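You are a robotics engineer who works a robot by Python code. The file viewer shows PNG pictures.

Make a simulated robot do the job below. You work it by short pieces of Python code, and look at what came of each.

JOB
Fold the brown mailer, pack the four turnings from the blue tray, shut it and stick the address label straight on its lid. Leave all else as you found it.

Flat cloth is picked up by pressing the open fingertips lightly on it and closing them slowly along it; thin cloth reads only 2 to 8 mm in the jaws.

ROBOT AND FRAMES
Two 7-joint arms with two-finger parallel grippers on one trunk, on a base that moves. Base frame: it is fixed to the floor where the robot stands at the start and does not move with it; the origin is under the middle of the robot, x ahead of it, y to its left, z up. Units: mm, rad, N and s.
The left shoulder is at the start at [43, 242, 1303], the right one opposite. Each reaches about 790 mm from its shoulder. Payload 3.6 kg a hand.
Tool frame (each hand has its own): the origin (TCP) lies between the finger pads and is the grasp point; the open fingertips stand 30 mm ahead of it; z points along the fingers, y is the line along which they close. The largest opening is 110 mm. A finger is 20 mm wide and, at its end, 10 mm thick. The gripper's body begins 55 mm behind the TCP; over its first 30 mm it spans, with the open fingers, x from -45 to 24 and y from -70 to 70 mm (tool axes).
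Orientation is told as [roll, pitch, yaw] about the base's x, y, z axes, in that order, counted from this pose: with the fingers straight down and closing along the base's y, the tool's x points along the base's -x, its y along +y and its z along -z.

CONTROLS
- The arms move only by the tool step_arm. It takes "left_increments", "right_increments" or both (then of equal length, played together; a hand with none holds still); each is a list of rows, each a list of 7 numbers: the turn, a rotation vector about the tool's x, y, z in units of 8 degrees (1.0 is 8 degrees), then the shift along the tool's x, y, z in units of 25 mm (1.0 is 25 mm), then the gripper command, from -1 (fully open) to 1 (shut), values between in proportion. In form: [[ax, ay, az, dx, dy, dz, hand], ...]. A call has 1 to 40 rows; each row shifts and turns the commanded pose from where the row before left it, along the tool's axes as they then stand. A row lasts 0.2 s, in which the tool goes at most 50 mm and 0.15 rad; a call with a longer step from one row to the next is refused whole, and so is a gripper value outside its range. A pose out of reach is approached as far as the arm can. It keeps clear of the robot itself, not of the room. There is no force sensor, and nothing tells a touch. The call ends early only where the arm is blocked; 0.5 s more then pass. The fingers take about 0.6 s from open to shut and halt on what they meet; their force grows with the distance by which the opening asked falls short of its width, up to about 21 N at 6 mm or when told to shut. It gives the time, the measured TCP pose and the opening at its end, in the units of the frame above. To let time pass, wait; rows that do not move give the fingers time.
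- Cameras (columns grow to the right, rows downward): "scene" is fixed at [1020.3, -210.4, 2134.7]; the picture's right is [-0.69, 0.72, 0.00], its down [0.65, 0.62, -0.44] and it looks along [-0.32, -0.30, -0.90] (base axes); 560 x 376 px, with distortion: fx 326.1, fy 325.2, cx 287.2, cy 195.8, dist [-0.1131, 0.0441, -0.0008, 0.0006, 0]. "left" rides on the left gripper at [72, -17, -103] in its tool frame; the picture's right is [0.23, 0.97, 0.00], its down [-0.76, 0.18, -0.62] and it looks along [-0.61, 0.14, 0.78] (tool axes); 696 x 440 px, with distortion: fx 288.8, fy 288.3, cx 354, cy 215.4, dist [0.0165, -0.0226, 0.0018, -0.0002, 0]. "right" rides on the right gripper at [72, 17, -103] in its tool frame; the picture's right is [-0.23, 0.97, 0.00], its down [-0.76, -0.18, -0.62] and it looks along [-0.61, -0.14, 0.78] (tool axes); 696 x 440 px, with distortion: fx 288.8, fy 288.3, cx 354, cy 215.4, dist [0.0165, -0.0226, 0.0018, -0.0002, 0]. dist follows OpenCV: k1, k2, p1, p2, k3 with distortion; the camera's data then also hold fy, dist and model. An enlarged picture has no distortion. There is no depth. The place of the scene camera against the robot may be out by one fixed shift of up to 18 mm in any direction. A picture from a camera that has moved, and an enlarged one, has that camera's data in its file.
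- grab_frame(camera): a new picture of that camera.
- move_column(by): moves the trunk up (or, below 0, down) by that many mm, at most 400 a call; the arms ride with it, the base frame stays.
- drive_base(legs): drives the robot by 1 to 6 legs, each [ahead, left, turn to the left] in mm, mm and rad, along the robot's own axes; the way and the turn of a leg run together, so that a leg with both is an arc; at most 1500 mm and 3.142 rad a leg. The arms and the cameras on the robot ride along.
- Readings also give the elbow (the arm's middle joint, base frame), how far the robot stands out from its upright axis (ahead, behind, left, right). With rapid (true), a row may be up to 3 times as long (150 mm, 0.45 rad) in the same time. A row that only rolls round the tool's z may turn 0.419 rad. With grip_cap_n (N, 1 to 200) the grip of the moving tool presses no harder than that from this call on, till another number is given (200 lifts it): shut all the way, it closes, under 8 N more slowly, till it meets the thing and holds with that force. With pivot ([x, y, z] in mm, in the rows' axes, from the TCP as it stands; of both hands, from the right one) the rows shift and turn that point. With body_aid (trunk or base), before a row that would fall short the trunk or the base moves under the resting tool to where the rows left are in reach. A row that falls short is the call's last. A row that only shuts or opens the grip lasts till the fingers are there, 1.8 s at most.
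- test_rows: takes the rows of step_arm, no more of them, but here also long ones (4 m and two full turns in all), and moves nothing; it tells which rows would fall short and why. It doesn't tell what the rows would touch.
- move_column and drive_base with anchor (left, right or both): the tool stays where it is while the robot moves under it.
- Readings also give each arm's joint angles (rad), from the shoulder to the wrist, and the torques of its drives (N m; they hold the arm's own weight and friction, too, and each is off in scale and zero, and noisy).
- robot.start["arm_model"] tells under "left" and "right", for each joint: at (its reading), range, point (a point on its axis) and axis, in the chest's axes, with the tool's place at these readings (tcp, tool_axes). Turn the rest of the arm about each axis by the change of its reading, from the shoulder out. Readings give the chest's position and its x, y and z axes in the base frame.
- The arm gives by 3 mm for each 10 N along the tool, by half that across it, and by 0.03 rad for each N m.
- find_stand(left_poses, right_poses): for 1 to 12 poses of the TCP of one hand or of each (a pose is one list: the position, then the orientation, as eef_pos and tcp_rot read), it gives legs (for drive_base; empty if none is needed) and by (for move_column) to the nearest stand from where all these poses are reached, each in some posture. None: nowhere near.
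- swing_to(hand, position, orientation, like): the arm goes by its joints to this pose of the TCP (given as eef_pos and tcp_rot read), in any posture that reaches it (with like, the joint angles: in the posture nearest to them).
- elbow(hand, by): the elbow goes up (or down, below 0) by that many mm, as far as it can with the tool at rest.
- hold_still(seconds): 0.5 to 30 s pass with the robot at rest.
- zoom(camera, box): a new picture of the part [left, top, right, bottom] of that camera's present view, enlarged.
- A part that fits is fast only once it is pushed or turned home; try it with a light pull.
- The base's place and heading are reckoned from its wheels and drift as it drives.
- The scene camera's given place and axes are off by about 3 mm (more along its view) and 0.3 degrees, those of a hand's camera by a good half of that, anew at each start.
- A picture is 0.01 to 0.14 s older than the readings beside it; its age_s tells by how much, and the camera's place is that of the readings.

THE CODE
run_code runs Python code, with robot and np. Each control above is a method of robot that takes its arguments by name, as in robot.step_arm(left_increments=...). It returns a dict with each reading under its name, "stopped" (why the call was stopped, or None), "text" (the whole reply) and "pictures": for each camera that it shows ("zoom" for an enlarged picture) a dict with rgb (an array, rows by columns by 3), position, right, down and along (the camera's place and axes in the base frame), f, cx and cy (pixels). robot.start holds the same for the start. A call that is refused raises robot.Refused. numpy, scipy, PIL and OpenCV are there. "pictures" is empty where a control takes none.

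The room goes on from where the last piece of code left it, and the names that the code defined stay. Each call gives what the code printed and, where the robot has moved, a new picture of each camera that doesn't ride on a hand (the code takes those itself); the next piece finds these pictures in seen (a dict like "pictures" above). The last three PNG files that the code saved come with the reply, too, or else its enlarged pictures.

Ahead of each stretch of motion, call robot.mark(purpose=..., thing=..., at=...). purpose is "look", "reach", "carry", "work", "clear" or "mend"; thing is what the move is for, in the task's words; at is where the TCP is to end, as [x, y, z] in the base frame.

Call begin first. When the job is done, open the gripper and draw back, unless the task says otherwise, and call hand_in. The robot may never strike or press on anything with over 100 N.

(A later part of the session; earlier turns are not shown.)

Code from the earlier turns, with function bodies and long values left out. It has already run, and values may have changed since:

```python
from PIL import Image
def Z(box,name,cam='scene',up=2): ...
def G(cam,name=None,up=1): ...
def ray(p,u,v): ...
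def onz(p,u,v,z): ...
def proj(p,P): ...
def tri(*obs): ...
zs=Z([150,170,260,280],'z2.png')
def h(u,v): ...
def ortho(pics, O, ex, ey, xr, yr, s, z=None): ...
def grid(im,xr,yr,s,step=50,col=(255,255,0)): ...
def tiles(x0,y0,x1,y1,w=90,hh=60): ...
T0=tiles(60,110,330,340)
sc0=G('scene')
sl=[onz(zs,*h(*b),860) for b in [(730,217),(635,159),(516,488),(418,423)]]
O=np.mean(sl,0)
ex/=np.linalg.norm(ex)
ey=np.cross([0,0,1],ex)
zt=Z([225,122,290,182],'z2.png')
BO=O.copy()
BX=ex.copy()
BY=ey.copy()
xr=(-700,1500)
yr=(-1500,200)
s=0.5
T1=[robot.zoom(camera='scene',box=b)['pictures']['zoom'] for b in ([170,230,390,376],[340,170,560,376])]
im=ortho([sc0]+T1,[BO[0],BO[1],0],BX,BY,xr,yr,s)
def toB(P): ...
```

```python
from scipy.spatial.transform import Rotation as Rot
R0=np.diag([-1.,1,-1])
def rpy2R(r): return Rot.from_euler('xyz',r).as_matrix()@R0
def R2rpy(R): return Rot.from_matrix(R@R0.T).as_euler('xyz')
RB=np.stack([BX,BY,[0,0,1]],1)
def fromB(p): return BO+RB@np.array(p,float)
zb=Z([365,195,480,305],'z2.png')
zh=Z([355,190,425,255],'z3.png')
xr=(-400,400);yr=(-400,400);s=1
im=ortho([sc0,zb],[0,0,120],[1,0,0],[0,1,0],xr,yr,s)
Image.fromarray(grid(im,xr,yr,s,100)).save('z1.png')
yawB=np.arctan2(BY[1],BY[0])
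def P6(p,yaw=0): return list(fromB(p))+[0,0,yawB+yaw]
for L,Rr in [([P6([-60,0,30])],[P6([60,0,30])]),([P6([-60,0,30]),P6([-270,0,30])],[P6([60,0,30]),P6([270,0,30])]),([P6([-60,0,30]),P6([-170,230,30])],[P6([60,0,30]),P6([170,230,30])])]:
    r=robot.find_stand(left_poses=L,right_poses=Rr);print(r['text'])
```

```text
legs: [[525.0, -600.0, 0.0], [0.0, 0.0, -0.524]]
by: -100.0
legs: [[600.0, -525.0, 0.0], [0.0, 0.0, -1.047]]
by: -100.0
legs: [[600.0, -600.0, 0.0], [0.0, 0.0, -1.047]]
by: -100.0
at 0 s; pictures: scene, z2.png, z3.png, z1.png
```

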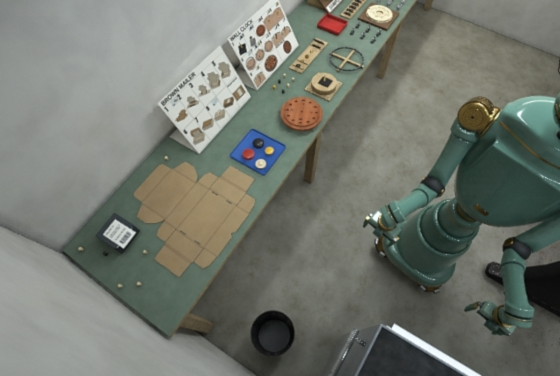

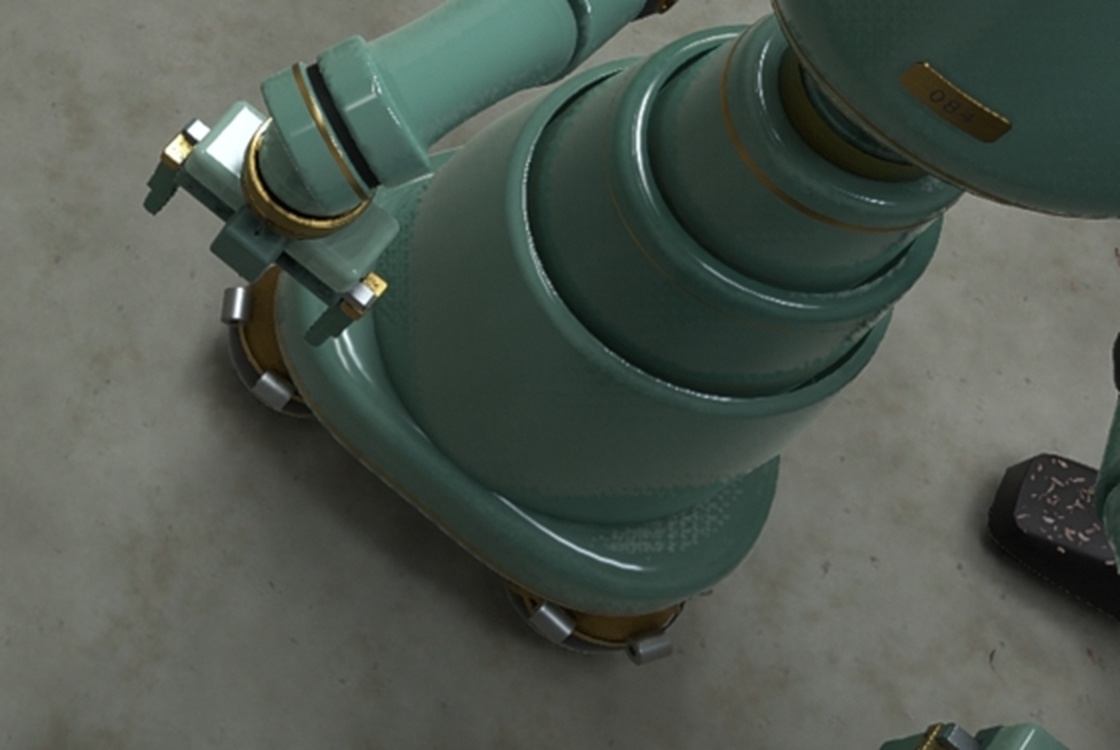

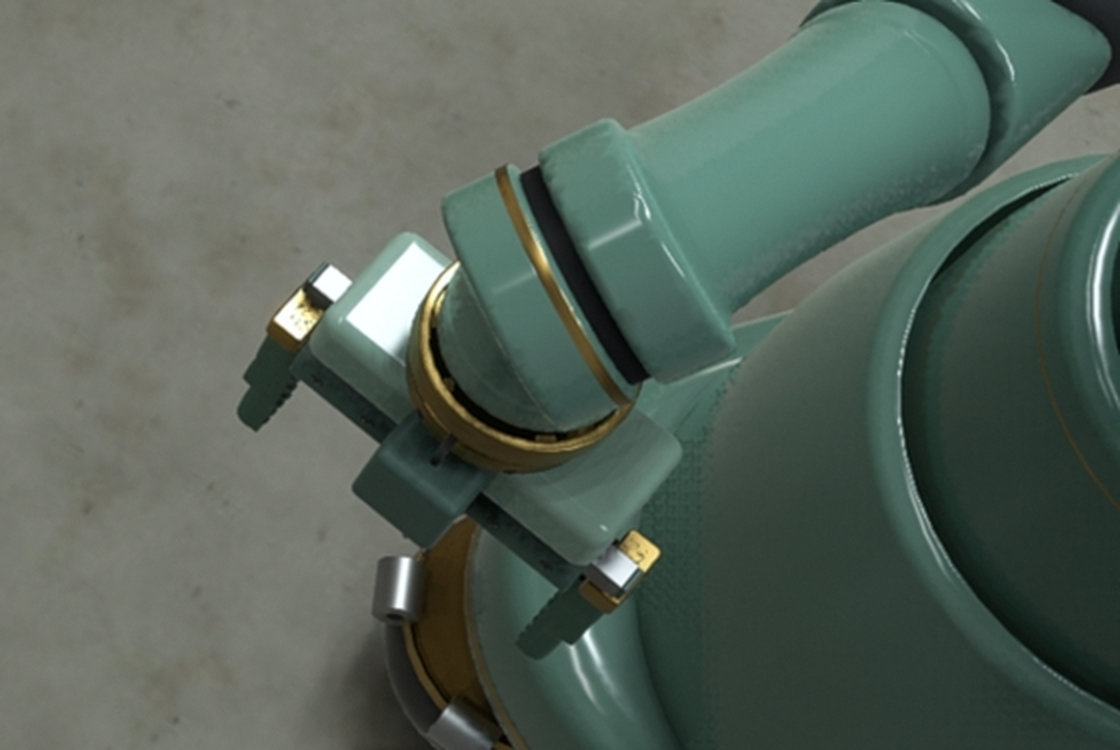

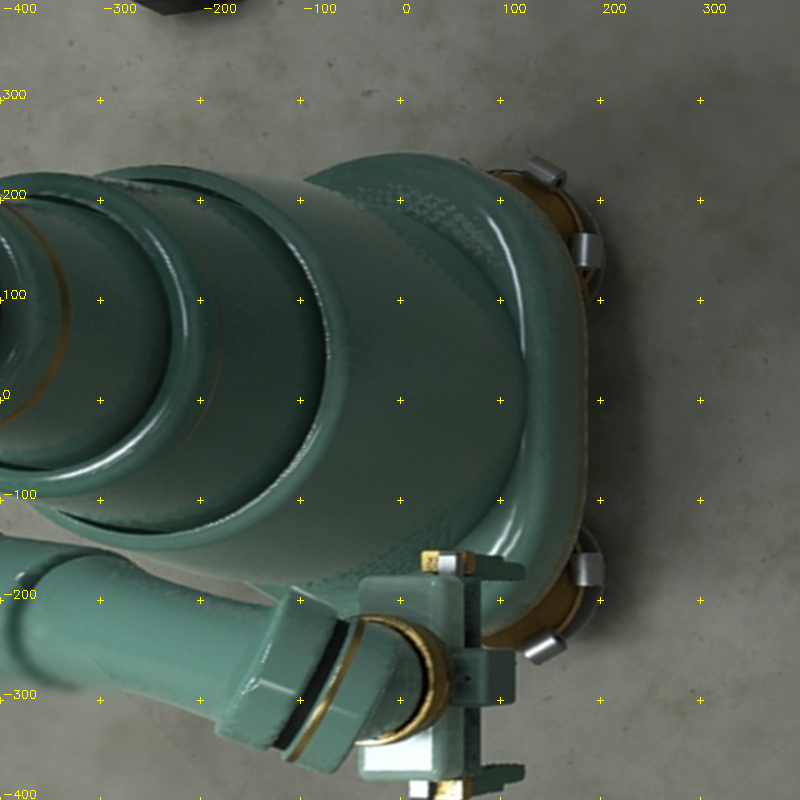

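```python
from scipy.optimize import least_squares
AM=robot.start['arm_model']
def fk(side,q,full=False):
    m=AM[side];R=np.eye(3);t=np.zeros(3);pts=[]
    for i in range(7):
        a=np.array(m['axis'][i],float);a/=np.linalg.norm(a);p=np.array(m['point'][i],float)
        pts.append(R@p+t)
        Ri=Rot.from_rotvec(a*(q[i]-m['at'][i])).as_matrix()
        t=t+R@(p-Ri@p);R=R@Ri
    P=R@np.array(m['tcp'])+t;Rt=R@np.array(m['tool_axes']).T
    return (P,Rt,pts) if full else (P,Rt)
q=np.array(AM['right']['at'])
for q4 in (0.035,0.3,0.6,1.0,1.645,2.5):
    q[3]=q4;_,_,pts=fk('right',q,True);print(q4,np.linalg.norm(pts[5]-pts[1]))
# axis of trunk
for uv in [(460,196),(478,208)]:
    o,d=ray(sc0,*uv);t=-(o[:2]@d[:2])/(d[:2]@d[:2]);print(o+t*d)
def sim_drive(p,th,legs,n=30):
    out=[];p=np.array(p,float)
    for a,l,w in legs:
        for i in range(n):
            tm=th+w/n/2;p=p+np.array([[np.cos(tm),-np.sin(tm)],[np.sin(tm),np.cos(tm)]])@np.array([a,l])/n;th+=w/n
            out.append((p.copy(),th))
    return out
def leg_to(p,th,p1,th1):
    D=np.array(p1,float)-np.array(p,float);w=th1-th;tm=th+w/2
    v=np.array([[np.cos(tm),np.sin(tm)],[-np.sin(tm),np.cos(tm)]])@D/np.sinc(w/2/np.pi)
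    return [float(v[0]),float(v[1]),float(w)]
p0=toB([0,0,0])[:2];th0=np.pi/2-yawB
S1=(np.array([470,-720]),np.radians(102));S2=(np.array([150,-365]),np.radians(95))
legs=[leg_to(p0,th0,*S1),leg_to(*S1,*S2)];print(np.degrees(th0),legs)
mn={'bin':1e9,'cab':1e9,'handcab':1e9}
for p,th in sim_drive(p0,th0,legs):
    Rm=np.array([[np.cos(th),-np.sin(th)],[np.sin(th),np.cos(th)]])
    W=[p+Rm@np.array(w) for w in [(115,165),(115,-165),(-208,0)]]
    pts=[W[i]*(1-s)+W[(i+1)%3]*s for i in range(3) for s in np.linspace(0,1,10)]
    dc=lambda w:np.hypot(max(w[0]-45,0),max(w[1]+750,0))
    mn['bin']=min(mn['bin'],min(np.linalg.norm(w-[-221,-453]) for w in pts)-217)
    mn['cab']=min(mn['cab'],min(dc(w) for w in pts)-100)
    mn['handcab']=min(mn['handcab'],dc(p+Rm@np.array([465,242]))-80)
print(mn)
# turning heights from silhouettes
for nm,top,bot in [('red',(449,455),(455,477)),('cream',(602,578),(604,591)),('yellow',(708,402),(710,412))]:
    b=toB(onz(zt,*h(*bot),861)); 
    for zz in (880,890,900): print(nm,zz,np.round(toB(onz(zt,*h(*top),zz))-b,1))
```

```text
0.035 600.8596414109982
0.3 601.9291664236081
0.6 590.4321548421137
1.0 554.5999442997253
1.645 451.3194224708293
2.5 245.63880453861756
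[ -9.98483043 -77.27473065 804.23167081]
[  3.15172131  14.26885746 828.42197849]
168.73398257276457 [[365.80509491351376, -22.72036454195794, -1.164727718863258], [398.64752655354494, 264.1770035455323, -0.12217304763960302]]
{'bin': np.float64(49.918515012130285), 'cab': np.float64(109.90596384999003), 'handcab': np.float64(-76.50547278184644)}
red 880 [-2.2 -1.3 19. ]
red 890 [-6.9 -6.  29. ]
red 900 [-11.5 -10.6  39. ]
cream 880 [-4.5 -3.9 19. ]
cream 890 [-9.1 -7.9 29. ]
cream 900 [-13.6 -12.   39. ]
yellow 880 [-6.6 -4.7 19. ]
yellow 890 [-11.9  -8.8  29. ]
yellow 900 [-17.1 -12.9  39. ]
at 0 s; pictures: none, as the robot has not moved
```

```python
def chk(legs,p0=p0,th0=th0):
    mn={'bin':1e9,'cab':1e9,'handcab':1e9,'clock':1e9}
    for p,th in sim_drive(p0,th0,legs):
        Rm=np.array([[np.cos(th),-np.sin(th)],[np.sin(th),np.cos(th)]])
        W=[p+Rm@np.array(w) for w in [(115,165),(115,-165),(-208,0)]]
        pts=[W[i]*(1-s)+W[(i+1)%3]*s for i in range(3) for s in np.linspace(0,1,10)]
        dc=lambda w:np.hypot(max(w[0]-45,0),max(w[1]+750,0))
        mn['bin']=min(mn['bin'],min(np.linalg.norm(w-[-221,-453]) for w in pts)-217)
        mn['cab']=min(mn['cab'],min(dc(w) for w in pts)-100)
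        mn['handcab']=min(mn['handcab'],dc(p+Rm@np.array([465,242]))-80)
        mn['clock']=min(mn['clock'],np.linalg.norm(p+Rm@np.array([465,-305])-[730,-15])-125)
    return {k:round(float(v)) for k,v in mn.items()}
print(toB(onz(sc0,301,113,890)))
for s in [(600,-780,110),(620,-760,115),(580,-720,120),(620,-720,125),(640,-800,105),(600,-680,130)]:
    S1=(np.array(s[:2]),np.radians(s[2]));legs=[leg_to(p0,th0,*S1),leg_to(*S1,*S2)];print(s,np.round(legs,2).tolist(),chk(legs))
```

```text
[675.94362426 -57.65263225  30.        ]
(600, -780, 110) [[214.69, -88.45, -1.03], [504.0, 350.51, -0.26]] {'bin': 50, 'cab': 112, 'handcab': -11, 'clock': 37}
(620, -760, 115) [[205.59, -126.16, -0.94], [505.75, 353.54, -0.35]] {'bin': 50, 'cab': 113, 'handcab': -6, 'clock': 40}
(580, -720, 120) [[256.11, -143.61, -0.85], [471.61, 305.77, -0.44]] {'bin': 49, 'cab': 113, 'handcab': -33, 'clock': 65}
(620, -720, 125) [[213.8, -176.14, -0.76], [500.03, 323.93, -0.52]] {'bin': 48, 'cab': 114, 'handcab': -13, 'clock': 71}
(640, -800, 105) [[174.92, -93.06, -1.11], [514.13, 407.54, -0.17]] {'bin': 50, 'cab': 114, 'handcab': 10, 'clock': 10}
(600, -680, 130) [[243.15, -209.01, -0.68], [470.51, 299.84, -0.61]] {'bin': 46, 'cab': 115, 'handcab': -29, 'clock': 100}
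at 0 s; pictures: none, as the robot has not moved
```

```python
S1=(np.array([655,-770]),np.radians(112));legs=[leg_to(p0,th0,*S1),leg_to(*S1,*S2)];print(legs,chk(legs))
robot.mark(purpose='reach',thing='brown mailer',at=[float(v) for v in fromB([-130,80,92])])
last=robot.drive_base(legs=legs[:1]);print(last['text'])
x,y,hd=last['robot x, y, heading'];pn=toB([x,y,0])[:2];thn=hd+np.pi/2-yawB
print(pn,np.degrees(thn))
if not last['stopped'] and np.linalg.norm(pn-S1[0])<40:
    l2=[leg_to(pn,thn,*S2)];print(l2,chk(l2,pn,thn))
    last=robot.drive_base(legs=l2);print(last['text'])
    x,y,hd=last['robot x, y, heading'];print(toB([x,y,0])[:2],np.degrees(hd+np.pi/2-yawB))
pl=G('left','z1.png',1.5); pr=G('right','z2.png',1.5)
```

```text
[[174.9822791871476, -136.49278278191977, -0.9901947936638251], [513.5815236486532, 397.9595880546131, -0.296705972839036]] {'bin': 50, 'cab': 114, 'handcab': 12, 'clock': 16}
time_s: 3.7
left_eef_pos: [543.9, -449.1, 952.3]
left_tcp_rot: [0.001, 0.0, -0.988]
left_gripper_width: 110.1
left_joint angles: [0.499, -0.147, 0.148, 1.646, 1.052, -2.838, 1.096]
left_joint torques: [12.66, 0.01, -1.51, 5.43, 0.08, 0.07, 0.02]
left_elbow: [363.3, -252.4, 1033.2]
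right_eef_pos: [140.6, -715.2, 953.0]
right_tcp_rot: [0.0, 0.002, -0.988]
right_gripper_width: 109.9
right_joint angles: [0.501, -0.155, 0.159, 1.644, 1.028, -2.826, 1.072]
right_joint torques: [11.73, -0.7, -1.12, 4.99, -0.07, 0.06, -0.01]
right_elbow: [32.9, -468.0, 1033.7]
trunk travel left (down, up): [-417.0, 346.0]
robot x, y, heading: [84.6, -194.8, -0.99]
stands out: [523.0, 299.0, 312.0, 312.0]
chest position: [98.9, -213.7, 1303.7]
chest axes: [[0.5495, -0.8331, -0.0632], [0.8347, 0.5506, -0.0003], [0.035, -0.0526, 0.998]]
[ 655.85984965 -770.41423005] 112.01116085481307
[[514.2285668592474, 398.65354046710576, -0.2969007665028611]] {'bin': 50, 'cab': 114, 'handcab': 309, 'clock': 16}
time_s: 10.1
left_eef_pos: [1015.8, -869.5, 953.7]
left_tcp_rot: [-0.002, -0.001, -1.284]
left_gripper_width: 110.1
left_joint angles: [0.501, -0.147, 0.148, 1.646, 1.052, -2.838, 1.096]
left_joint torques: [12.78, -0.08, -1.64, 5.41, -0.02, 0.03, 0.08]
left_elbow: [902.9, -624.4, 1032.8]
right_eef_pos: [551.2, -1003.8, 951.9]
right_tcp_rot: [0.001, 0.001, -1.287]
right_gripper_width: 109.9
right_joint angles: [0.503, -0.155, 0.159, 1.644, 1.028, -2.826, 1.072]
right_joint torques: [11.67, -0.57, -1.05, 5.17, 0.03, 0.11, -0.05]
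right_elbow: [519.3, -736.9, 1034.2]
trunk travel left (down, up): [-417.0, 346.0]
robot x, y, heading: [653.8, -490.1, -1.289]
stands out: [523.0, 314.0, 311.0, 312.0]
chest position: [659.9, -512.2, 1304.2]
chest axes: [[0.2799, -0.958, -0.0631], [0.9599, 0.2804, 0.0002], [0.0175, -0.0606, 0.998]]
[ 155.31907011 -369.6029802 ] 94.87972278040147
at 10 s; pictures: scene, z1.png, z2.png
```

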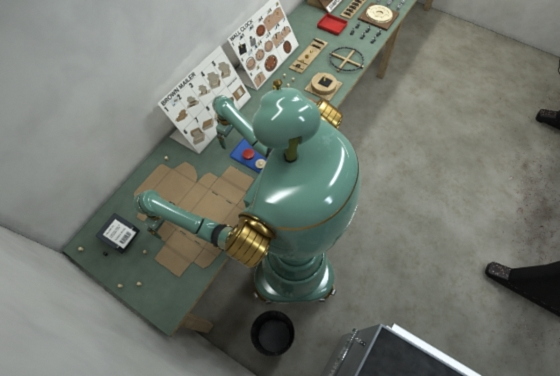

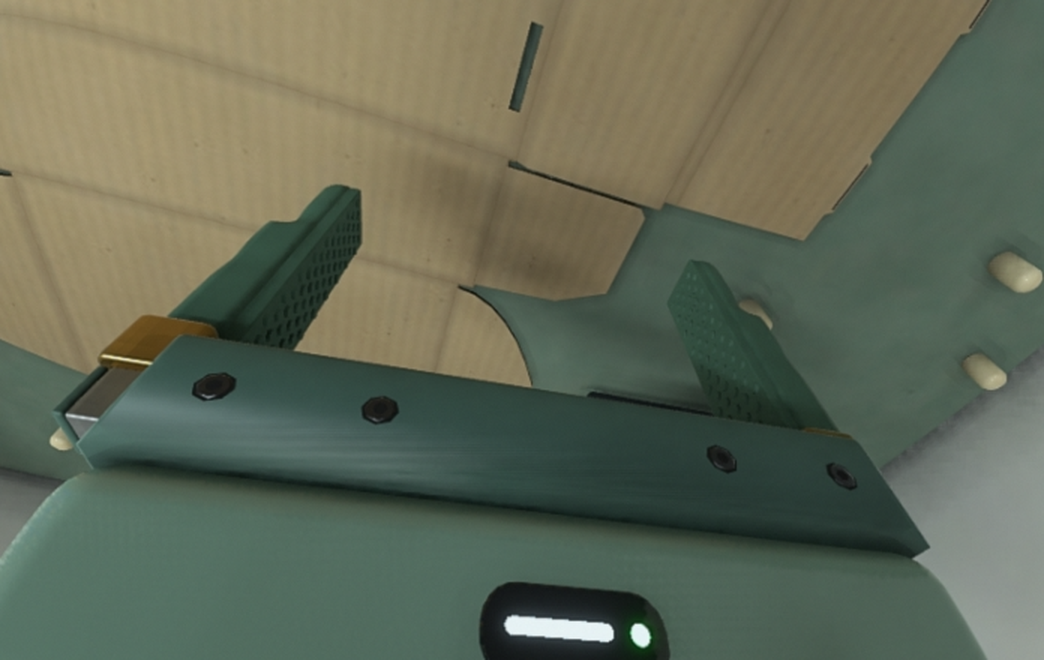

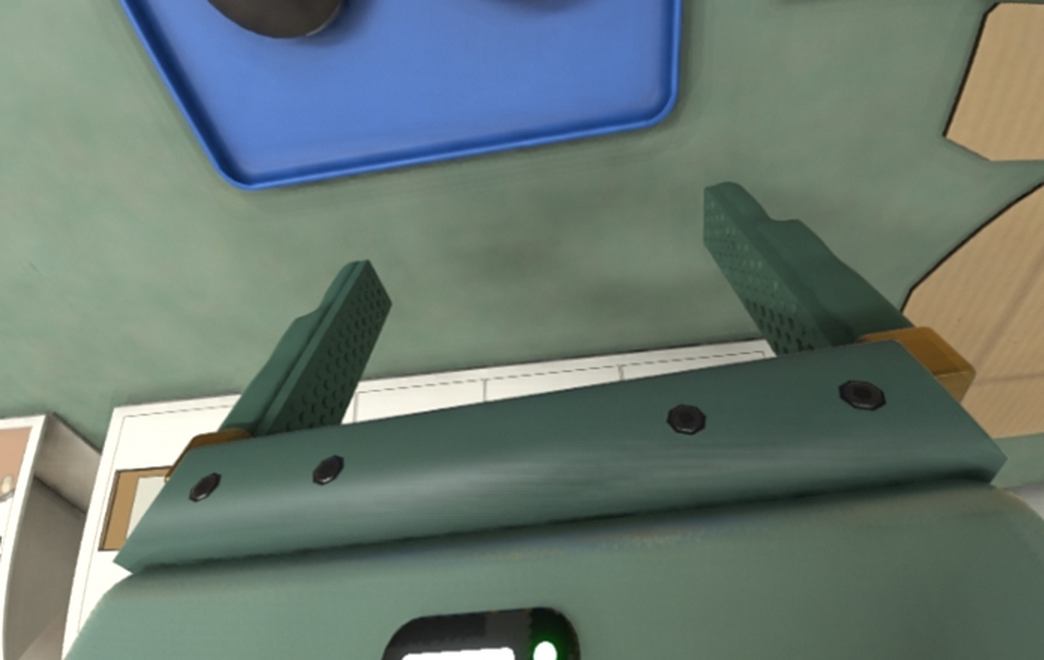

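```python
xr=(-290,290);yr=(-40,300);s=2
BO0=BO.copy();BX0=BX.copy();BY0=BY.copy()
ref=ortho([sc0]+T0,BO0,BX0,BY0,xr,yr,s)
zl1=robot.zoom(camera='left',box=[280,0,620,215])['pictures']['zoom']
zr1=robot.zoom(camera='right',box=[500,0,696,124])['pictures']['zoom']
a=ortho([pl,zl1],BO,BX,BY,xr,yr,s);b=ortho([pr,zr1],BO,BX,BY,xr,yr,s)
Image.fromarray(grid(a,xr,yr,s)).save('z1.png');Image.fromarray(grid(b,xr,yr,s)).save('z2.png');Image.fromarray(grid(ref,xr,yr,s)).save('z3.png')
```

```text
at 10 s; pictures: z1.png, z2.png, z3.png
```

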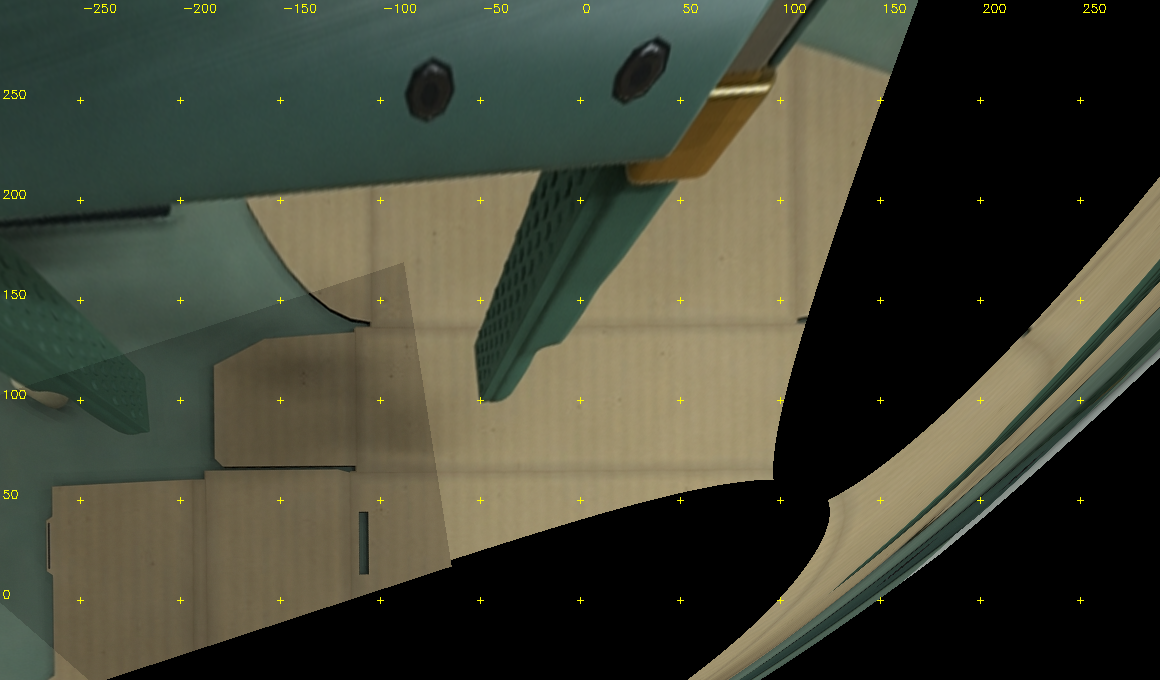

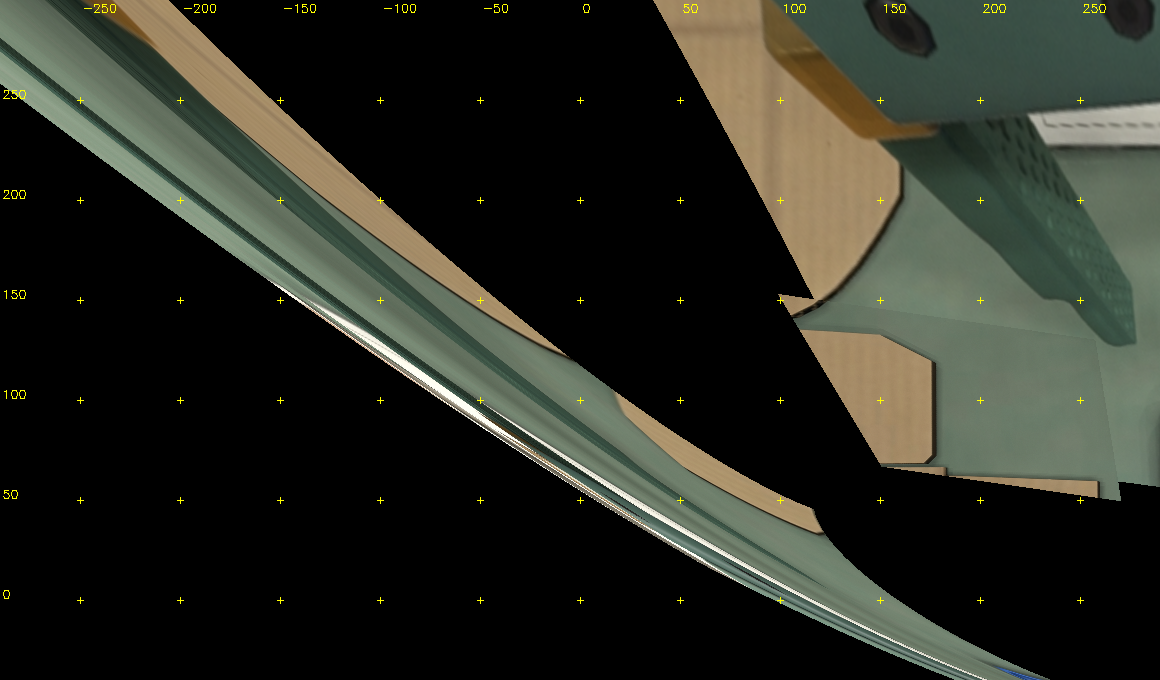

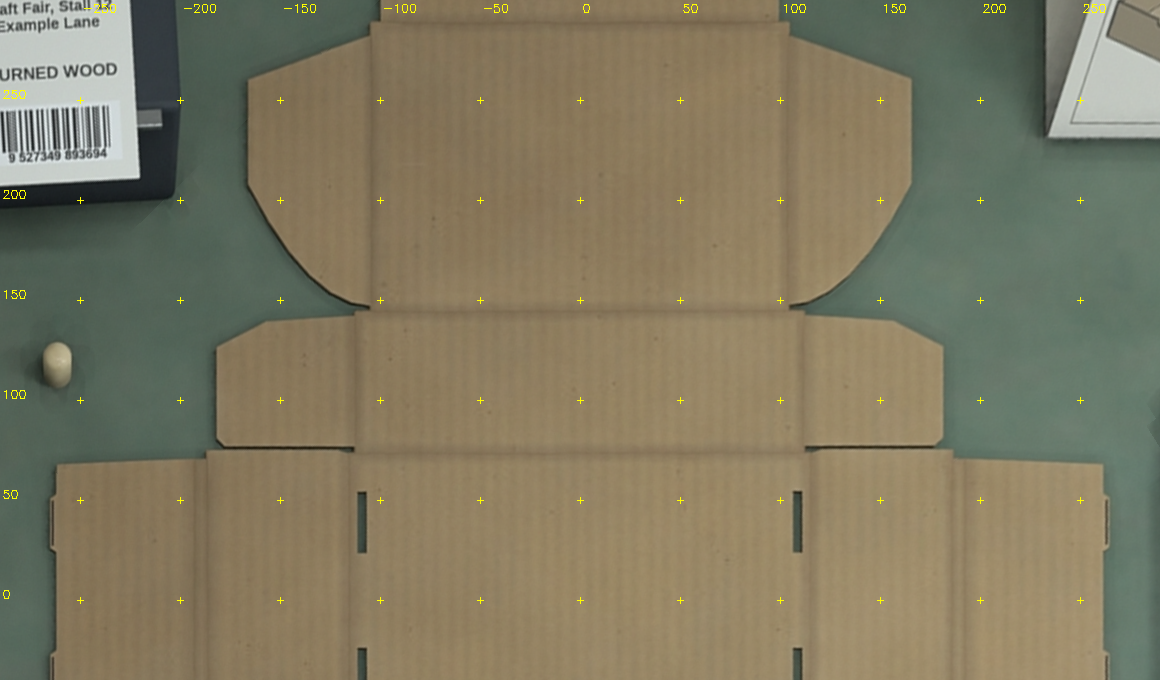

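```python
def op(c,r): return np.array([c/2-290,300-r/2,0.])
corr=[(pl,(363.5,512),(362,492)),(pl,(363.5,574),(362,552.5)),(pl,(52.5,487),(56.5,464.5)),(pl,(205,471),(206.5,450.5)),(pl,(214,365.5),(216.5,347)),(pl,(265,339),(266,321.5)),(pl,(214.5,458),(216.5,438)),(pl,(370,324),(370,306.5)),(pl,(355,328),(355,311)),(pl,(798,320.5),(790,306.5)),
      (pr,(932,361),(943,346.5)),(pr,(881,335),(893,321.5)),(pr,(932,455),(943,438)),(pr,(1097,481),(1102.5,464)),(pr,(945,467),(953,450)),(pr,(899,196),(911,183))]
def fitblank(obs,fs=True):
    def res(x):
        c,s_=np.cos(x[3]),np.sin(x[3]);out=[]
        for o,d,m in obs:
            P=BO0+(x[4] if fs else 1)*((c*m[0]-s_*m[1])*BX0+(s_*m[0]+c*m[1])*BY0)+x[0]*BX0+x[1]*BY0+[0,0,x[2]]
            Q=o+d*(P[2]-o[2])/d[2];out+=list((Q-P)[:2])
        return out+[(x[4]-1)*200]
    r=least_squares(res,[0,0,0,0,1]);return r.x,np.round(r.fun,1)
obs0=[]
for p,a_,b_ in corr:
    o=np.array(p['position'],float);d=fromB(op(*a_))-o;obs0.append((o,d/np.linalg.norm(d),op(*b_)))
print(fitblank(obs0));print(fitblank(obs0[:10],False));print(fitblank(obs0[10:],False))
robot.zoom(camera='right',box=[600,0,696,110]);Z([600,0,696,110],'z1.png','right')
print(toB(pr['position']),toB(pl['position']))
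```

```text
(array([ 7.19086064e-01, -1.00903877e+01,  4.61602050e+00,  7.39322828e-03,
        9.95152866e-01]), array([-0. , -0.2,  0.2,  0.1, -0.3,  0.1, -0.2, -0.1,  0. , -0.1, -0.3,
       -0.2,  0.1, -0.2,  0. ,  0.4, -0.1,  0. ,  0. ,  0.2,  0.4, -0.2,
        0.5, -0.7,  0.7,  0.2, -0.4,  0.3, -0.6, -0.1, -0.1,  0.4, -1. ]))
(array([ 1.17624116e+00, -1.01552669e+01,  3.48214405e+00,  6.79866210e-03,
        1.00000000e+00]), array([-0. , -0.1,  0.1,  0.1, -0.2,  0.3, -0.1, -0.1,  0.1, -0.1, -0.2,
       -0.2,  0.2, -0.1,  0.1,  0.3,  0. , -0. , -0.1, -0. ,  0. ]))
(array([-7.66275002e-01, -1.02851172e+01,  4.14807653e+00,  6.43722261e-03,
        1.00000000e+00]), array([ 0.3, -0.2,  0.3, -0.6,  0.6,  0.1, -0.4,  0.2, -0.7, -0.2, -0.2,
        0.6,  0. ]))
[345.90270707  42.50476946 195.5       ] [-101.97549167    1.31048475  196.4       ]
at 10 s; pictures: z1.png
```

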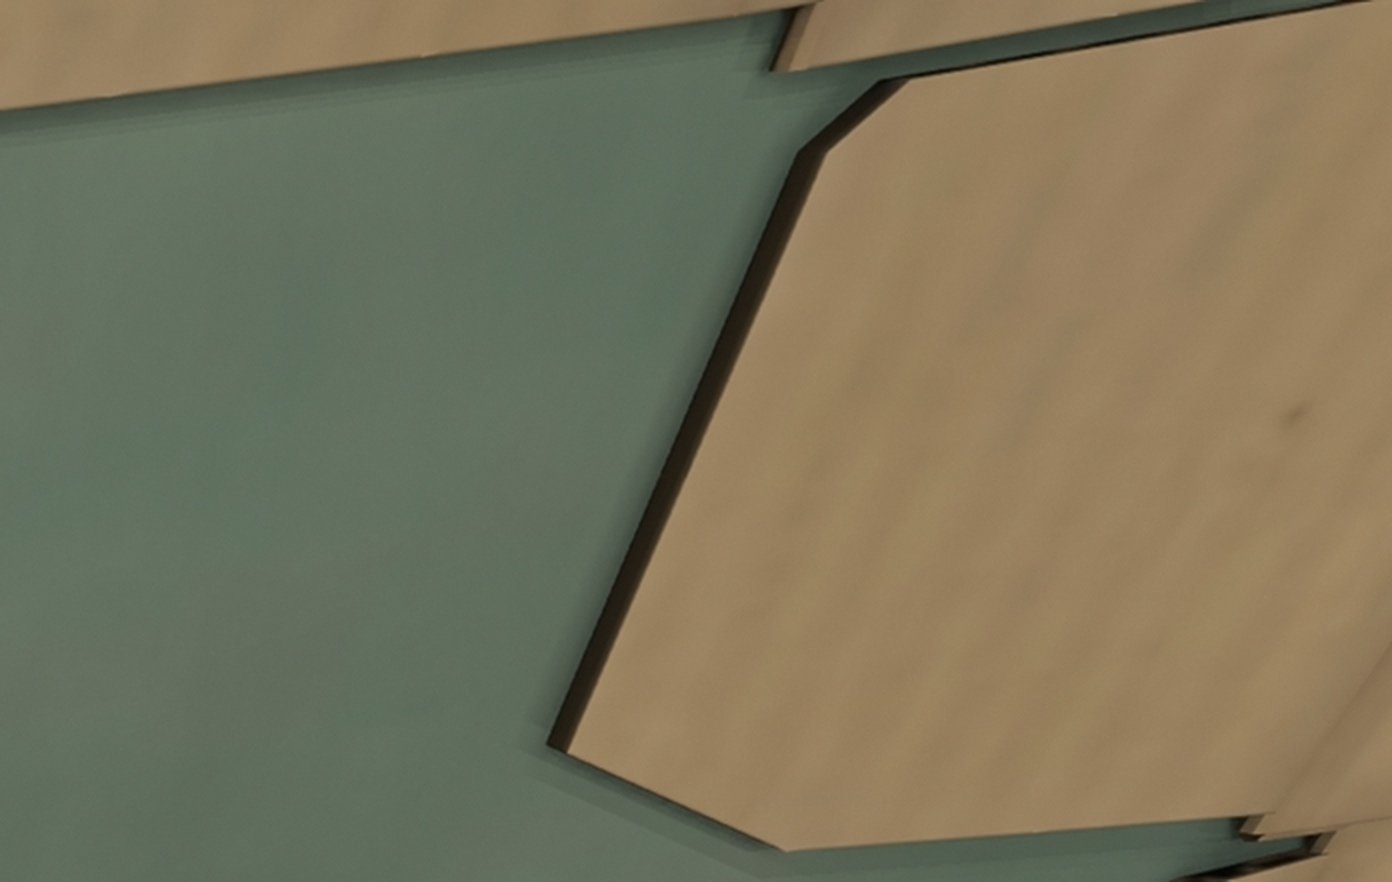

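```python
x,_=fitblank(obs0)
BO=BO0+0.4*BX0-10.1*BY0+[0,0,4.2];ang=0.007
BX=np.cos(ang)*BX0+np.sin(ang)*BY0;BY=np.cross([0,0,1],BX);BX/=np.linalg.norm(BX);BY/=np.linalg.norm(BY);RB=np.stack([BX,BY,[0,0,1]],1)
zz=robot.zoom(camera='right',box=[600,0,696,110])['pictures']['zoom']
for top,bot in [((567,752),(547,744)),((827,151),(798,152))]:
    T=onz(zz,*h(*top),BO[2]);o,d=ray(zz,*h(*bot));t=((T-o)[:2]@d[:2])/(d[:2]@d[:2]);print(toB(T),toB(o+t*d))
zs2=Z([120,150,270,290],'z1.png')
zs3=Z([220,190,350,360],'z2.png')
```

```text
[179.54475126 126.9485903    0.        ] [179.52703672 126.9101863   -2.57244323]
[179.39880117  80.89246263   0.        ] [179.42413805  81.02918287  -2.60062452]
at 10 s; pictures: z1.png, z2.png
```

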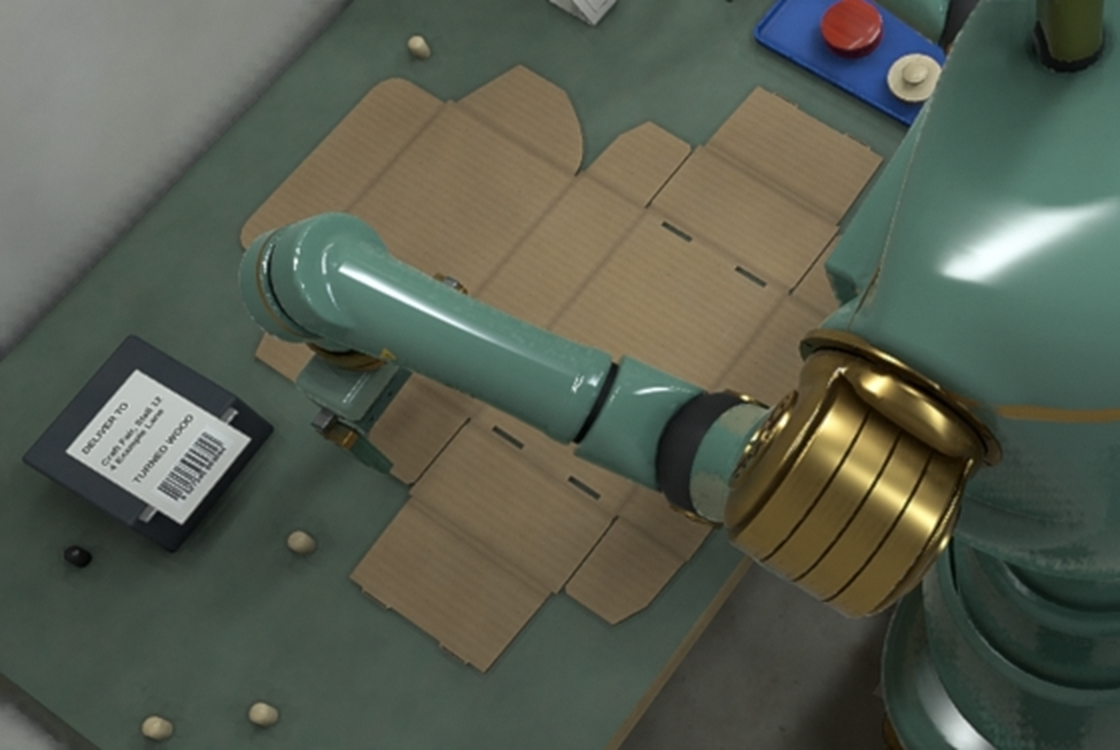

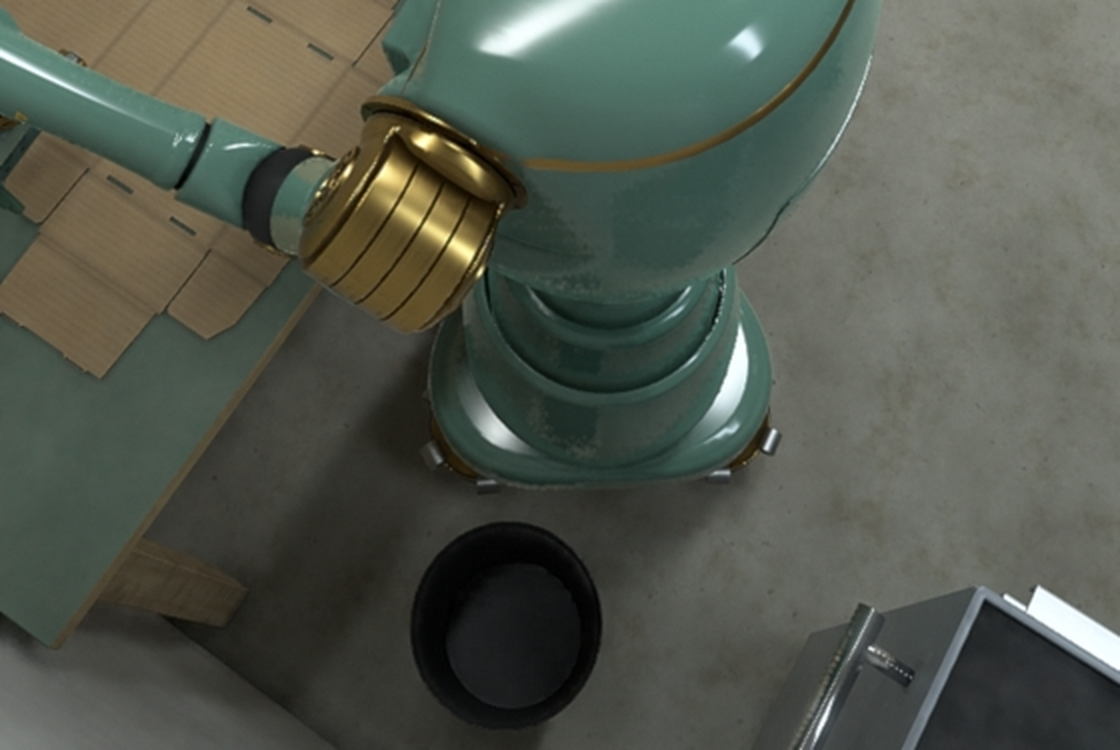

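```python
from scipy.spatial.transform import Slerp
from scipy.interpolate import PchipInterpolator, CubicSpline
RB0=np.stack([BX0,BY0,[0,0,1]],1)
def fixs(p):
    q=dict(p);M=RB@np.linalg.inv(RB0)
    q['position']=BO+0.996*M@(np.array(p['position'])-BO0)
    for k in('right','down','along'): q[k]=M@np.array(p[k])
    return q
def ZS(box,name=None,up=2):
    z=robot.zoom(camera='scene',box=box)['pictures']['zoom']
    if name: Image.fromarray(z['rgb']).resize((z['rgb'].shape[1]*up,z['rgb'].shape[0]*up),Image.LANCZOS).save(name)
    return fixs(z)
rad=np.radians
Rx=lambda d:Rot.from_euler('x',d,degrees=True).as_matrix()
Ry=lambda d:Rot.from_euler('y',d,degrees=True).as_matrix()
Rz=lambda d:Rot.from_euler('z',d,degrees=True).as_matrix()
N0=np.array([[0,-1,0],[-1,0,0],[0,0,-1.]])
def PO(pt,R,w,off=(0,0,30)): return (np.array(pt,float)-R@np.array(off,float),R,float(w))
def meas(side,r=None):
    r=r or last
    return (toB(r[side+'_eef_pos']),RB.T@rpy2R(r[side+'_tcp_rot']),r[side+'_gripper_width'])
def angd(A,B): return Rot.from_matrix(A.T@B).magnitude()
CMD={s:(meas(s)[0],meas(s)[1],110.) for s in('left','right')}
def path(start,wps,v=40,w=0.13,n=None,ease=True):
    P=[start]+list(wps)
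    c=[0]
    for a,b in zip(P,P[1:]): c.append(c[-1]+max(np.linalg.norm(b[0]-a[0])/v,angd(a[1],b[1])/w,0.05))
    c=np.array(c);pos=PchipInterpolator(c,np.array([p[0] for p in P]));sl=Slerp(c,Rot.from_matrix(np.array([p[1] for p in P])))
    N=n or int(np.ceil(c[-1]))+(2 if ease else 0)
    while True:
        sp=np.ones(N)
        if ease and N>=4: sp[0]=0.5;sp[-1]=0.3;sp[-2]=0.7
        u=np.minimum(np.cumsum(sp)/sp.sum()*c[-1],c[-1])
        out=[(pos(t),sl(t).as_matrix(),float(np.interp(t,c,[p[2] for p in P]))) for t in u]
        Q=[start]+out
        if all(np.linalg.norm(b[0]-a[0])<49 and angd(a[1],b[1])<0.147 for a,b in zip(Q,Q[1:])): return out
        N+=1
def rows(start,poses):
    out=[];a=start
    for b in poses:
        rv=Rot.from_matrix(a[1].T@b[1]).as_rotvec()/rad(8);d=a[1].T@(b[0]-a[0])/25
        out.append([float(x) for x in list(rv)+list(d)+[np.clip(1-b[2]/55,-1,1)]]);a=b
    return out
def _args(L,R,i0=0,i1=40):
    n=max(len(L or []),len(R or []));kw={};end={}
    for s,P in(('left',L),('right',R)):
        if P:
            P=list(P)+[P[-1]]*(n-len(P));seg=P[i0:i1]
            kw[s+'_increments']=rows(CMD[s],seg);end[s]=seg[-1]
    return kw,end
def test(L=None,R=None):
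    kw,_=_args(L,R);r=robot.test_rows(**kw);print('TEST',max(len(L or []),len(R or [])),'rows:',r['text']);return r
def report():
    for s in('left','right'):
        m=meas(s);c=CMD[s]
        print(s,'tcp',np.round(m[0],1),'tip',np.round(m[0]+m[1][:,2]*30,1),'err',np.round(m[0]-c[0],1),'rot err',np.round(np.degrees(Rot.from_matrix(m[1]@c[1].T).as_rotvec()),1),'w',m[2],'/',round(c[2],1),'elbow',np.round(toB(last[s+'_elbow'])))
        print('   q',last[s+'_joint angles'],'tq',last[s+'_joint torques'])
    print('t',last['time_s'],'stopped',last['stopped'],'chest',np.round(toB(last['chest position']),1))
def go(L=None,R=None,quiet=False,**k):
    global last
    n=max(len(L or []),len(R or []))
    for i0 in range(0,n,40):
        kw,end=_args(L,R,i0,i0+40)
        last=robot.step_arm(**kw,**k);CMD.update(end)
        if last['stopped']: print('STOPPED',last['text']);break
    if not quiet: report()
    return not last['stopped']
def mark(purpose,thing,pose): robot.mark(purpose=purpose,thing=thing,at=[float(v) for v in fromB(pose[0])])
RF=Rx(2.5)@Rz(90)@N0
Lp=path(CMD['left'],[PO([-60,15,35],N0,110),PO([-48,0,8],N0,110)])
Rp=path(CMD['right'],[PO([230,20,70],Rz(40)@N0,110),PO([110,-135,40],Rz(82)@N0,108,(0,54,30)),PO([88,-150,8],RF,106,(0,53,30))])
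test(Lp,Rp)
```

```text
TEST 14 rows: left hand would fall short: row 2, 3, 4 (row 2: the arm would meet the robot's body; short by 32.0 mm and 0.017 rad; another posture of the arm reaches the last pose; with body_aid the robot looks for a place from which the rows are in reach)
right hand would fall short: row 2, 3, 4, 5, 6, 7 (row 2: the arm would meet the robot's body; short by 34.0 mm and 0.122 rad; another posture of the arm reaches the last pose; with body_aid the robot looks for a place from which the rows are in reach)
at 10 s; pictures: scene
```

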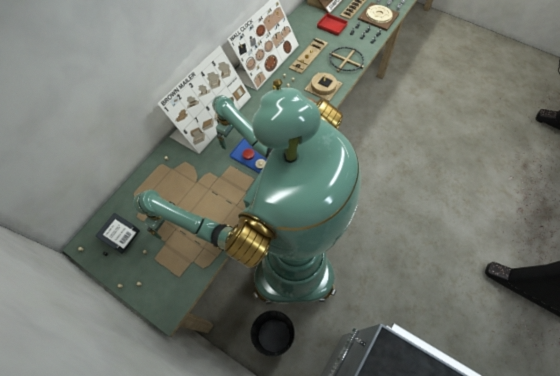

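```python
def chest(r=None):
    r=r or last
    return np.array(r['chest position']),np.array(r['chest axes'])
cp,ca=chest();print(ca)
def fkB(side,q,ch=None):
    cp,ca=ch or chest();P,R,pts=fk(side,q,True)
    return toB(cp+ca@P),RB.T@ca@R,[toB(cp+ca@p) for p in pts]
for s in('left','right'):
    P,R,pts=fkB(s,last[s+'_joint angles']);print(s,P-meas(s)[0],angd(R,meas(s)[1]),np.round(pts[1]),np.round(pts[3]),np.round(pts[5]))
def swivel(side,pts):
    S,E,W=pts[1],pts[3],pts[5];a=(W-S)/np.linalg.norm(W-S);dn=np.array([0,0,-1.]);dn-=a*(a@dn);dn/=np.linalg.norm(dn)
    out=np.cross(a,dn)*(1 if side=='left' else -1)
    e=E-S;return np.degrees(np.arctan2(e@out,e@dn))
def ik(side,pose,sw,q0=None,ch=None):
    q0=np.array(q0 if q0 is not None else last[side+'_joint angles'],float);rg=np.array(AM[side]['range'])
    def res(q):
        P,R,pts=fkB(side,q,ch)
        return np.r_[P-pose[0],Rot.from_matrix(R@pose[1].T).as_rotvec()*200,(swivel(side,pts)-sw)*0.02]
    r=least_squares(res,np.clip(q0,rg[:,0]+1e-3,rg[:,1]-1e-3),bounds=(rg[:,0],rg[:,1]))
    P,R,pts=fkB(side,r.x,ch)
    return r.x,np.linalg.norm(r.fun[:6]),swivel(side,pts),pts[3]
def ikp(side,poses,sw,q0=None,ch=None,every=1):
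    for i,p in enumerate(poses):
        q0,e,s_,E=ik(side,p,sw,q0,ch)
        if i%every==0 or i==len(poses)-1 or e>1: print(i,np.round(q0,2),'err %.1f sw %.0f'%(e,s_),'elbow',np.round(E))
    return q0
for s in('left','right'): print(s,swivel(s,fkB(s,last[s+'_joint angles'])[2]))
for sw in (30,55):
    print(sw);ikp('left',[CMD['left']]+Lp,sw,every=20);ikp('right',[CMD['right']]+Rp,sw,every=7)
```

```text
[[ 2.799e-01 -9.580e-01 -6.310e-02]
 [ 9.599e-01  2.804e-01  2.000e-04]
 [ 1.750e-02 -6.060e-02  9.980e-01]]
left [ 252.63814118 -940.02713146   23.57111869] 2.573714137475403 [ 355. -468.  426.] [ 221. -599.  175.] [ 144. -847.  302.]
right [-656.19757328 -751.04547392   54.31246506] 2.576452160022971 [ -71. -242.  455.] [-130. -413.  199.] [-282. -621.  331.]
left -15.557754196728931
right -9.05926871408261
30
0 [-0.9  -0.4  -1.57  1.15 -0.48 -1.26 -0.64] err 176.4 sw -54 elbow [ 314. -206.  259.]
1 [-0.9  -0.4  -1.57  1.16 -0.47 -1.31 -0.64] err 162.9 sw -54 elbow [ 314. -206.  259.]
2 [-0.88 -0.4  -1.57  1.17 -0.43 -1.4  -0.64] err 139.2 sw -53 elbow [ 313. -208.  257.]
3 [-0.86 -0.4  -1.57  1.17 -0.39 -1.47 -0.64] err 119.8 sw -52 elbow [ 310. -211.  252.]
4 [-0.83 -0.4  -1.57  1.17 -0.33 -1.53 -0.64] err 104.1 sw -50 elbow [ 307. -217.  245.]
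5 [-0.78 -0.4  -1.57  1.15 -0.29 -1.55 -0.62] err 95.7 sw -48 elbow [ 303. -224.  236.]
6 [-0.76 -0.4  -1.57  1.14 -0.27 -1.55 -0.61] err 92.8 sw -47 elbow [ 300. -228.  232.]
0 [-1.15 -0.4   2.57  0.27  1.07 -1.67 -0.29] err 26.3 sw 38 elbow [147. -45. 347.]
1 [-1.15 -0.4   2.57  0.27  1.1  -1.73 -0.32] err 32.3 sw 38 elbow [147. -45. 347.]
2 [-1.15 -0.4   2.57  0.27  1.17 -1.84 -0.4 ] err 51.0 sw 38 elbow [147. -45. 347.]
3 [-1.15 -0.4   2.57  0.25  1.24 -1.94 -0.48] err 71.8 sw 38 elbow [147. -45. 347.]
4 [-1.15 -0.4   2.57  0.23  1.31 -2.01 -0.58] err 92.6 sw 38 elbow [147. -45. 347.]
5 [-1.15 -0.4   2.57  0.18  1.36 -2.07 -0.7 ] err 112.6 sw -142 elbow [147. -45. 347.]
6 [-1.15 -0.4   2.57  0.12  1.4  -2.09 -0.85] err 131.3 sw -141 elbow [147. -44. 347.]
7 [-1.15 -0.38  2.57  0.03  1.39 -2.07 -1.01] err 147.7 sw -141 elbow [142. -40. 346.]
8 [-1.15 -0.38  1.83  0.03  2.14 -2.11 -1.1 ] err 162.9 sw -99 elbow [131. -38. 330.]
9 [-1.13 -0.38  1.12  0.03  2.86 -2.12 -1.22] err 177.1 sw -58 elbow [125. -49. 306.]
10 [-1.09 -0.38  1.15  0.03  2.86 -2.13 -1.34] err 190.4 sw -58 elbow [122. -53. 296.]
11 [-1.04 -0.38  1.16  0.03  2.86 -2.13 -1.46] err 203.0 sw -58 elbow [116. -58. 284.]
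12 [-0.99 -0.36  1.17  0.03  2.86 -2.11 -1.59] err 215.6 sw -58 elbow [109. -63. 271.]
13 [-0.93 -0.36  1.18  0.03  2.86 -2.03 -1.74] err 221.5 sw -57 elbow [101. -72. 256.]
14 [-0.9  -0.35  1.18  0.03  2.86 -1.99 -1.81] err 223.3 sw -56 elbow [ 97. -76. 249.]
55
0 [-0.9  -0.4  -1.57  1.15 -0.48 -1.26 -0.64] err 176.4 sw -54 elbow [ 314. -206.  259.]
1 [-0.9  -0.4  -1.57  1.16 -0.47 -1.31 -0.64] err 162.9 sw -54 elbow [ 314. -206.  259.]
2 [-0.88 -0.4  -1.57  1.17 -0.43 -1.4  -0.64] err 139.2 sw -53 elbow [ 313. -208.  257.]
3 [-0.86 -0.4  -1.57  1.17 -0.39 -1.47 -0.64] err 119.8 sw -52 elbow [ 310. -211.  252.]
4 [-0.83 -0.4  -1.57  1.17 -0.33 -1.53 -0.64] err 104.1 sw -50 elbow [ 307. -217.  245.]
5 [-0.78 -0.4  -1.57  1.15 -0.29 -1.55 -0.62] err 95.7 sw -48 elbow [ 303. -224.  236.]
6 [-0.76 -0.4  -1.57  1.14 -0.27 -1.55 -0.61] err 92.8 sw -47 elbow [ 300. -228.  232.]
0 [-1.15 -0.4   2.57  0.27  1.07 -1.67 -0.29] err 26.3 sw 38 elbow [147. -45. 347.]
1 [-1.15 -0.4   2.57  0.27  1.1  -1.73 -0.32] err 32.3 sw 38 elbow [147. -45. 347.]
2 [-1.15 -0.4   2.57  0.27  1.17 -1.84 -0.4 ] err 51.0 sw 38 elbow [147. -45. 347.]
3 [-1.15 -0.4   2.57  0.25  1.24 -1.94 -0.48] err 71.8 sw 38 elbow [147. -45. 347.]
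4 [-1.15 -0.4   2.57  0.23  1.31 -2.01 -0.58] err 92.6 sw 38 elbow [147. -45. 347.]
5 [-1.15 -0.4   2.57  0.18  1.36 -2.07 -0.7 ] err 112.6 sw -142 elbow [147. -45. 347.]
6 [-1.15 -0.4   2.57  0.12  1.4  -2.09 -0.85] err 131.3 sw -141 elbow [147. -44. 347.]
7 [-1.15 -0.38  2.57  0.03  1.39 -2.07 -1.01] err 147.7 sw -141 elbow [142. -40. 346.]
8 [-1.15 -0.38  1.83  0.03  2.14 -2.11 -1.1 ] err 162.9 sw -99 elbow [131. -38. 330.]
9 [-1.13 -0.38  1.12  0.03  2.86 -2.12 -1.22] err 177.1 sw -58 elbow [125. -49. 306.]
10 [-1.09 -0.38  1.15  0.03  2.86 -2.13 -1.34] err 190.4 sw -58 elbow [122. -53. 296.]
11 [-1.04 -0.38  1.16  0.03  2.86 -2.13 -1.46] err 203.0 sw -58 elbow [116. -58. 284.]
12 [-0.99 -0.36  1.17  0.03  2.86 -2.11 -1.59] err 215.6 sw -58 elbow [109. -63. 271.]
13 [-0.93 -0.36  1.18  0.03  2.86 -2.03 -1.74] err 221.5 sw -57 elbow [101. -72. 256.]
14 [-0.9  -0.35  1.18  0.03  2.86 -1.99 -1.81] err 223.3 sw -56 elbow [ 97. -76. 249.]
at 10 s; pictures: none, as the robot has not moved
```

```python
def chest(r=None):
    r=r or last
    return np.array(r['chest position']),np.array(r['chest axes']).T
for s in('left','right'):
    P,R,pts=fkB(s,last[s+'_joint angles']);print(s,P-meas(s)[0],angd(R,meas(s)[1]),np.round(pts[1]),np.round(pts[3]),np.round(pts[5]),swivel(s,pts))
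for sw in (30,55):
    print(sw);ikp('left',[CMD['left']]+Lp,sw,every=20);ikp('right',[CMD['right']]+Rp,sw,every=7)
```

```text
left [-0.22743963 -0.83820625  0.93754457] 0.004062669736133521 [ -92. -338.  439.] [ -63. -178.  171.] [-125.   83.  280.] -11.934238582970343
right [-0.01271023  0.63296934  2.24584557] 0.002316869328953416 [ 390. -299.  439.] [ 334. -145.  172.] [357. 122. 280.] -12.681469276300412
30
0 [ 0.5  -0.1   0.1   1.64  1.15 -2.86  1.18] err 0.0 sw -8 elbow [ -77. -179.  169.]
6 [ 0.34  0.35 -0.57  1.88  1.41 -2.45  1.53] err 0.0 sw 30 elbow [-192. -241.  159.]
0 [ 0.49 -0.08  0.09  1.64  1.17 -2.86  1.19] err 0.0 sw -7 elbow [ 354. -146.  168.]
3 [ 0.37 -0.4   0.12  1.84  0.82 -2.86  0.76] err 1.5 sw -26 elbow [ 263. -195.  172.]
4 [ 0.29 -0.4   0.01  1.89  0.84 -2.86  0.73] err 6.9 sw -24 elbow [ 261. -216.  166.]
5 [ 0.22 -0.4  -0.1   1.94  0.85 -2.86  0.69] err 10.1 sw -24 elbow [ 260. -236.  161.]
6 [ 0.16 -0.4  -0.19  1.97  0.86 -2.86  0.65] err 11.8 sw -23 elbow [ 259. -253.  158.]
7 [ 0.11 -0.4  -0.27  1.99  0.86 -2.86  0.6 ] err 11.9 sw -24 elbow [ 258. -268.  157.]
8 [ 0.07 -0.4  -0.35  2.    0.86 -2.86  0.54] err 10.5 sw -24 elbow [ 257. -281.  156.]
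9 [ 0.03 -0.4  -0.42  2.    0.85 -2.86  0.48] err 7.8 sw -24 elbow [ 257. -292.  156.]
10 [ 0.   -0.4  -0.48  1.98  0.85 -2.86  0.43] err 3.9 sw -25 elbow [ 256. -301.  156.]
14 [ 0.52  0.05 -1.24  1.82  1.36 -2.43  0.79] err 0.0 sw 30 elbow [ 365. -154.  162.]
55
0 [ 0.5  -0.1   0.1   1.64  1.15 -2.86  1.18] err 0.1 sw -8 elbow [ -77. -179.  169.]
6 [ 0.6   0.6  -0.96  1.88  1.49 -2.09  1.6 ] err 0.0 sw 55 elbow [-259. -198.  214.]
0 [ 0.49 -0.08  0.09  1.64  1.17 -2.86  1.19] err 0.1 sw -7 elbow [ 354. -146.  168.]
3 [ 0.37 -0.4   0.12  1.84  0.82 -2.86  0.76] err 1.5 sw -26 elbow [ 263. -195.  172.]
4 [ 0.29 -0.4   0.01  1.89  0.84 -2.86  0.73] err 6.9 sw -24 elbow [ 261. -216.  166.]
5 [ 0.22 -0.4  -0.1   1.94  0.85 -2.86  0.69] err 10.1 sw -24 elbow [ 260. -236.  161.]
6 [ 0.16 -0.4  -0.19  1.97  0.86 -2.86  0.65] err 11.8 sw -23 elbow [ 259. -253.  158.]
7 [ 0.11 -0.4  -0.27  1.99  0.86 -2.86  0.6 ] err 11.9 sw -24 elbow [ 258. -268.  157.]
8 [ 0.07 -0.4  -0.35  2.    0.86 -2.86  0.54] err 10.5 sw -24 elbow [ 257. -281.  156.]
9 [ 0.03 -0.4  -0.42  2.    0.85 -2.86  0.48] err 7.8 sw -24 elbow [ 257. -292.  156.]
10 [ 0.   -0.4  -0.48  1.98  0.85 -2.86  0.43] err 3.9 sw -25 elbow [ 256. -301.  156.]
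14 [ 0.85  0.1  -1.55  1.82  1.46 -2.09  0.88] err 0.0 sw 55 elbow [376. -78. 218.]
at 10 s; pictures: none, as the robot has not moved
```

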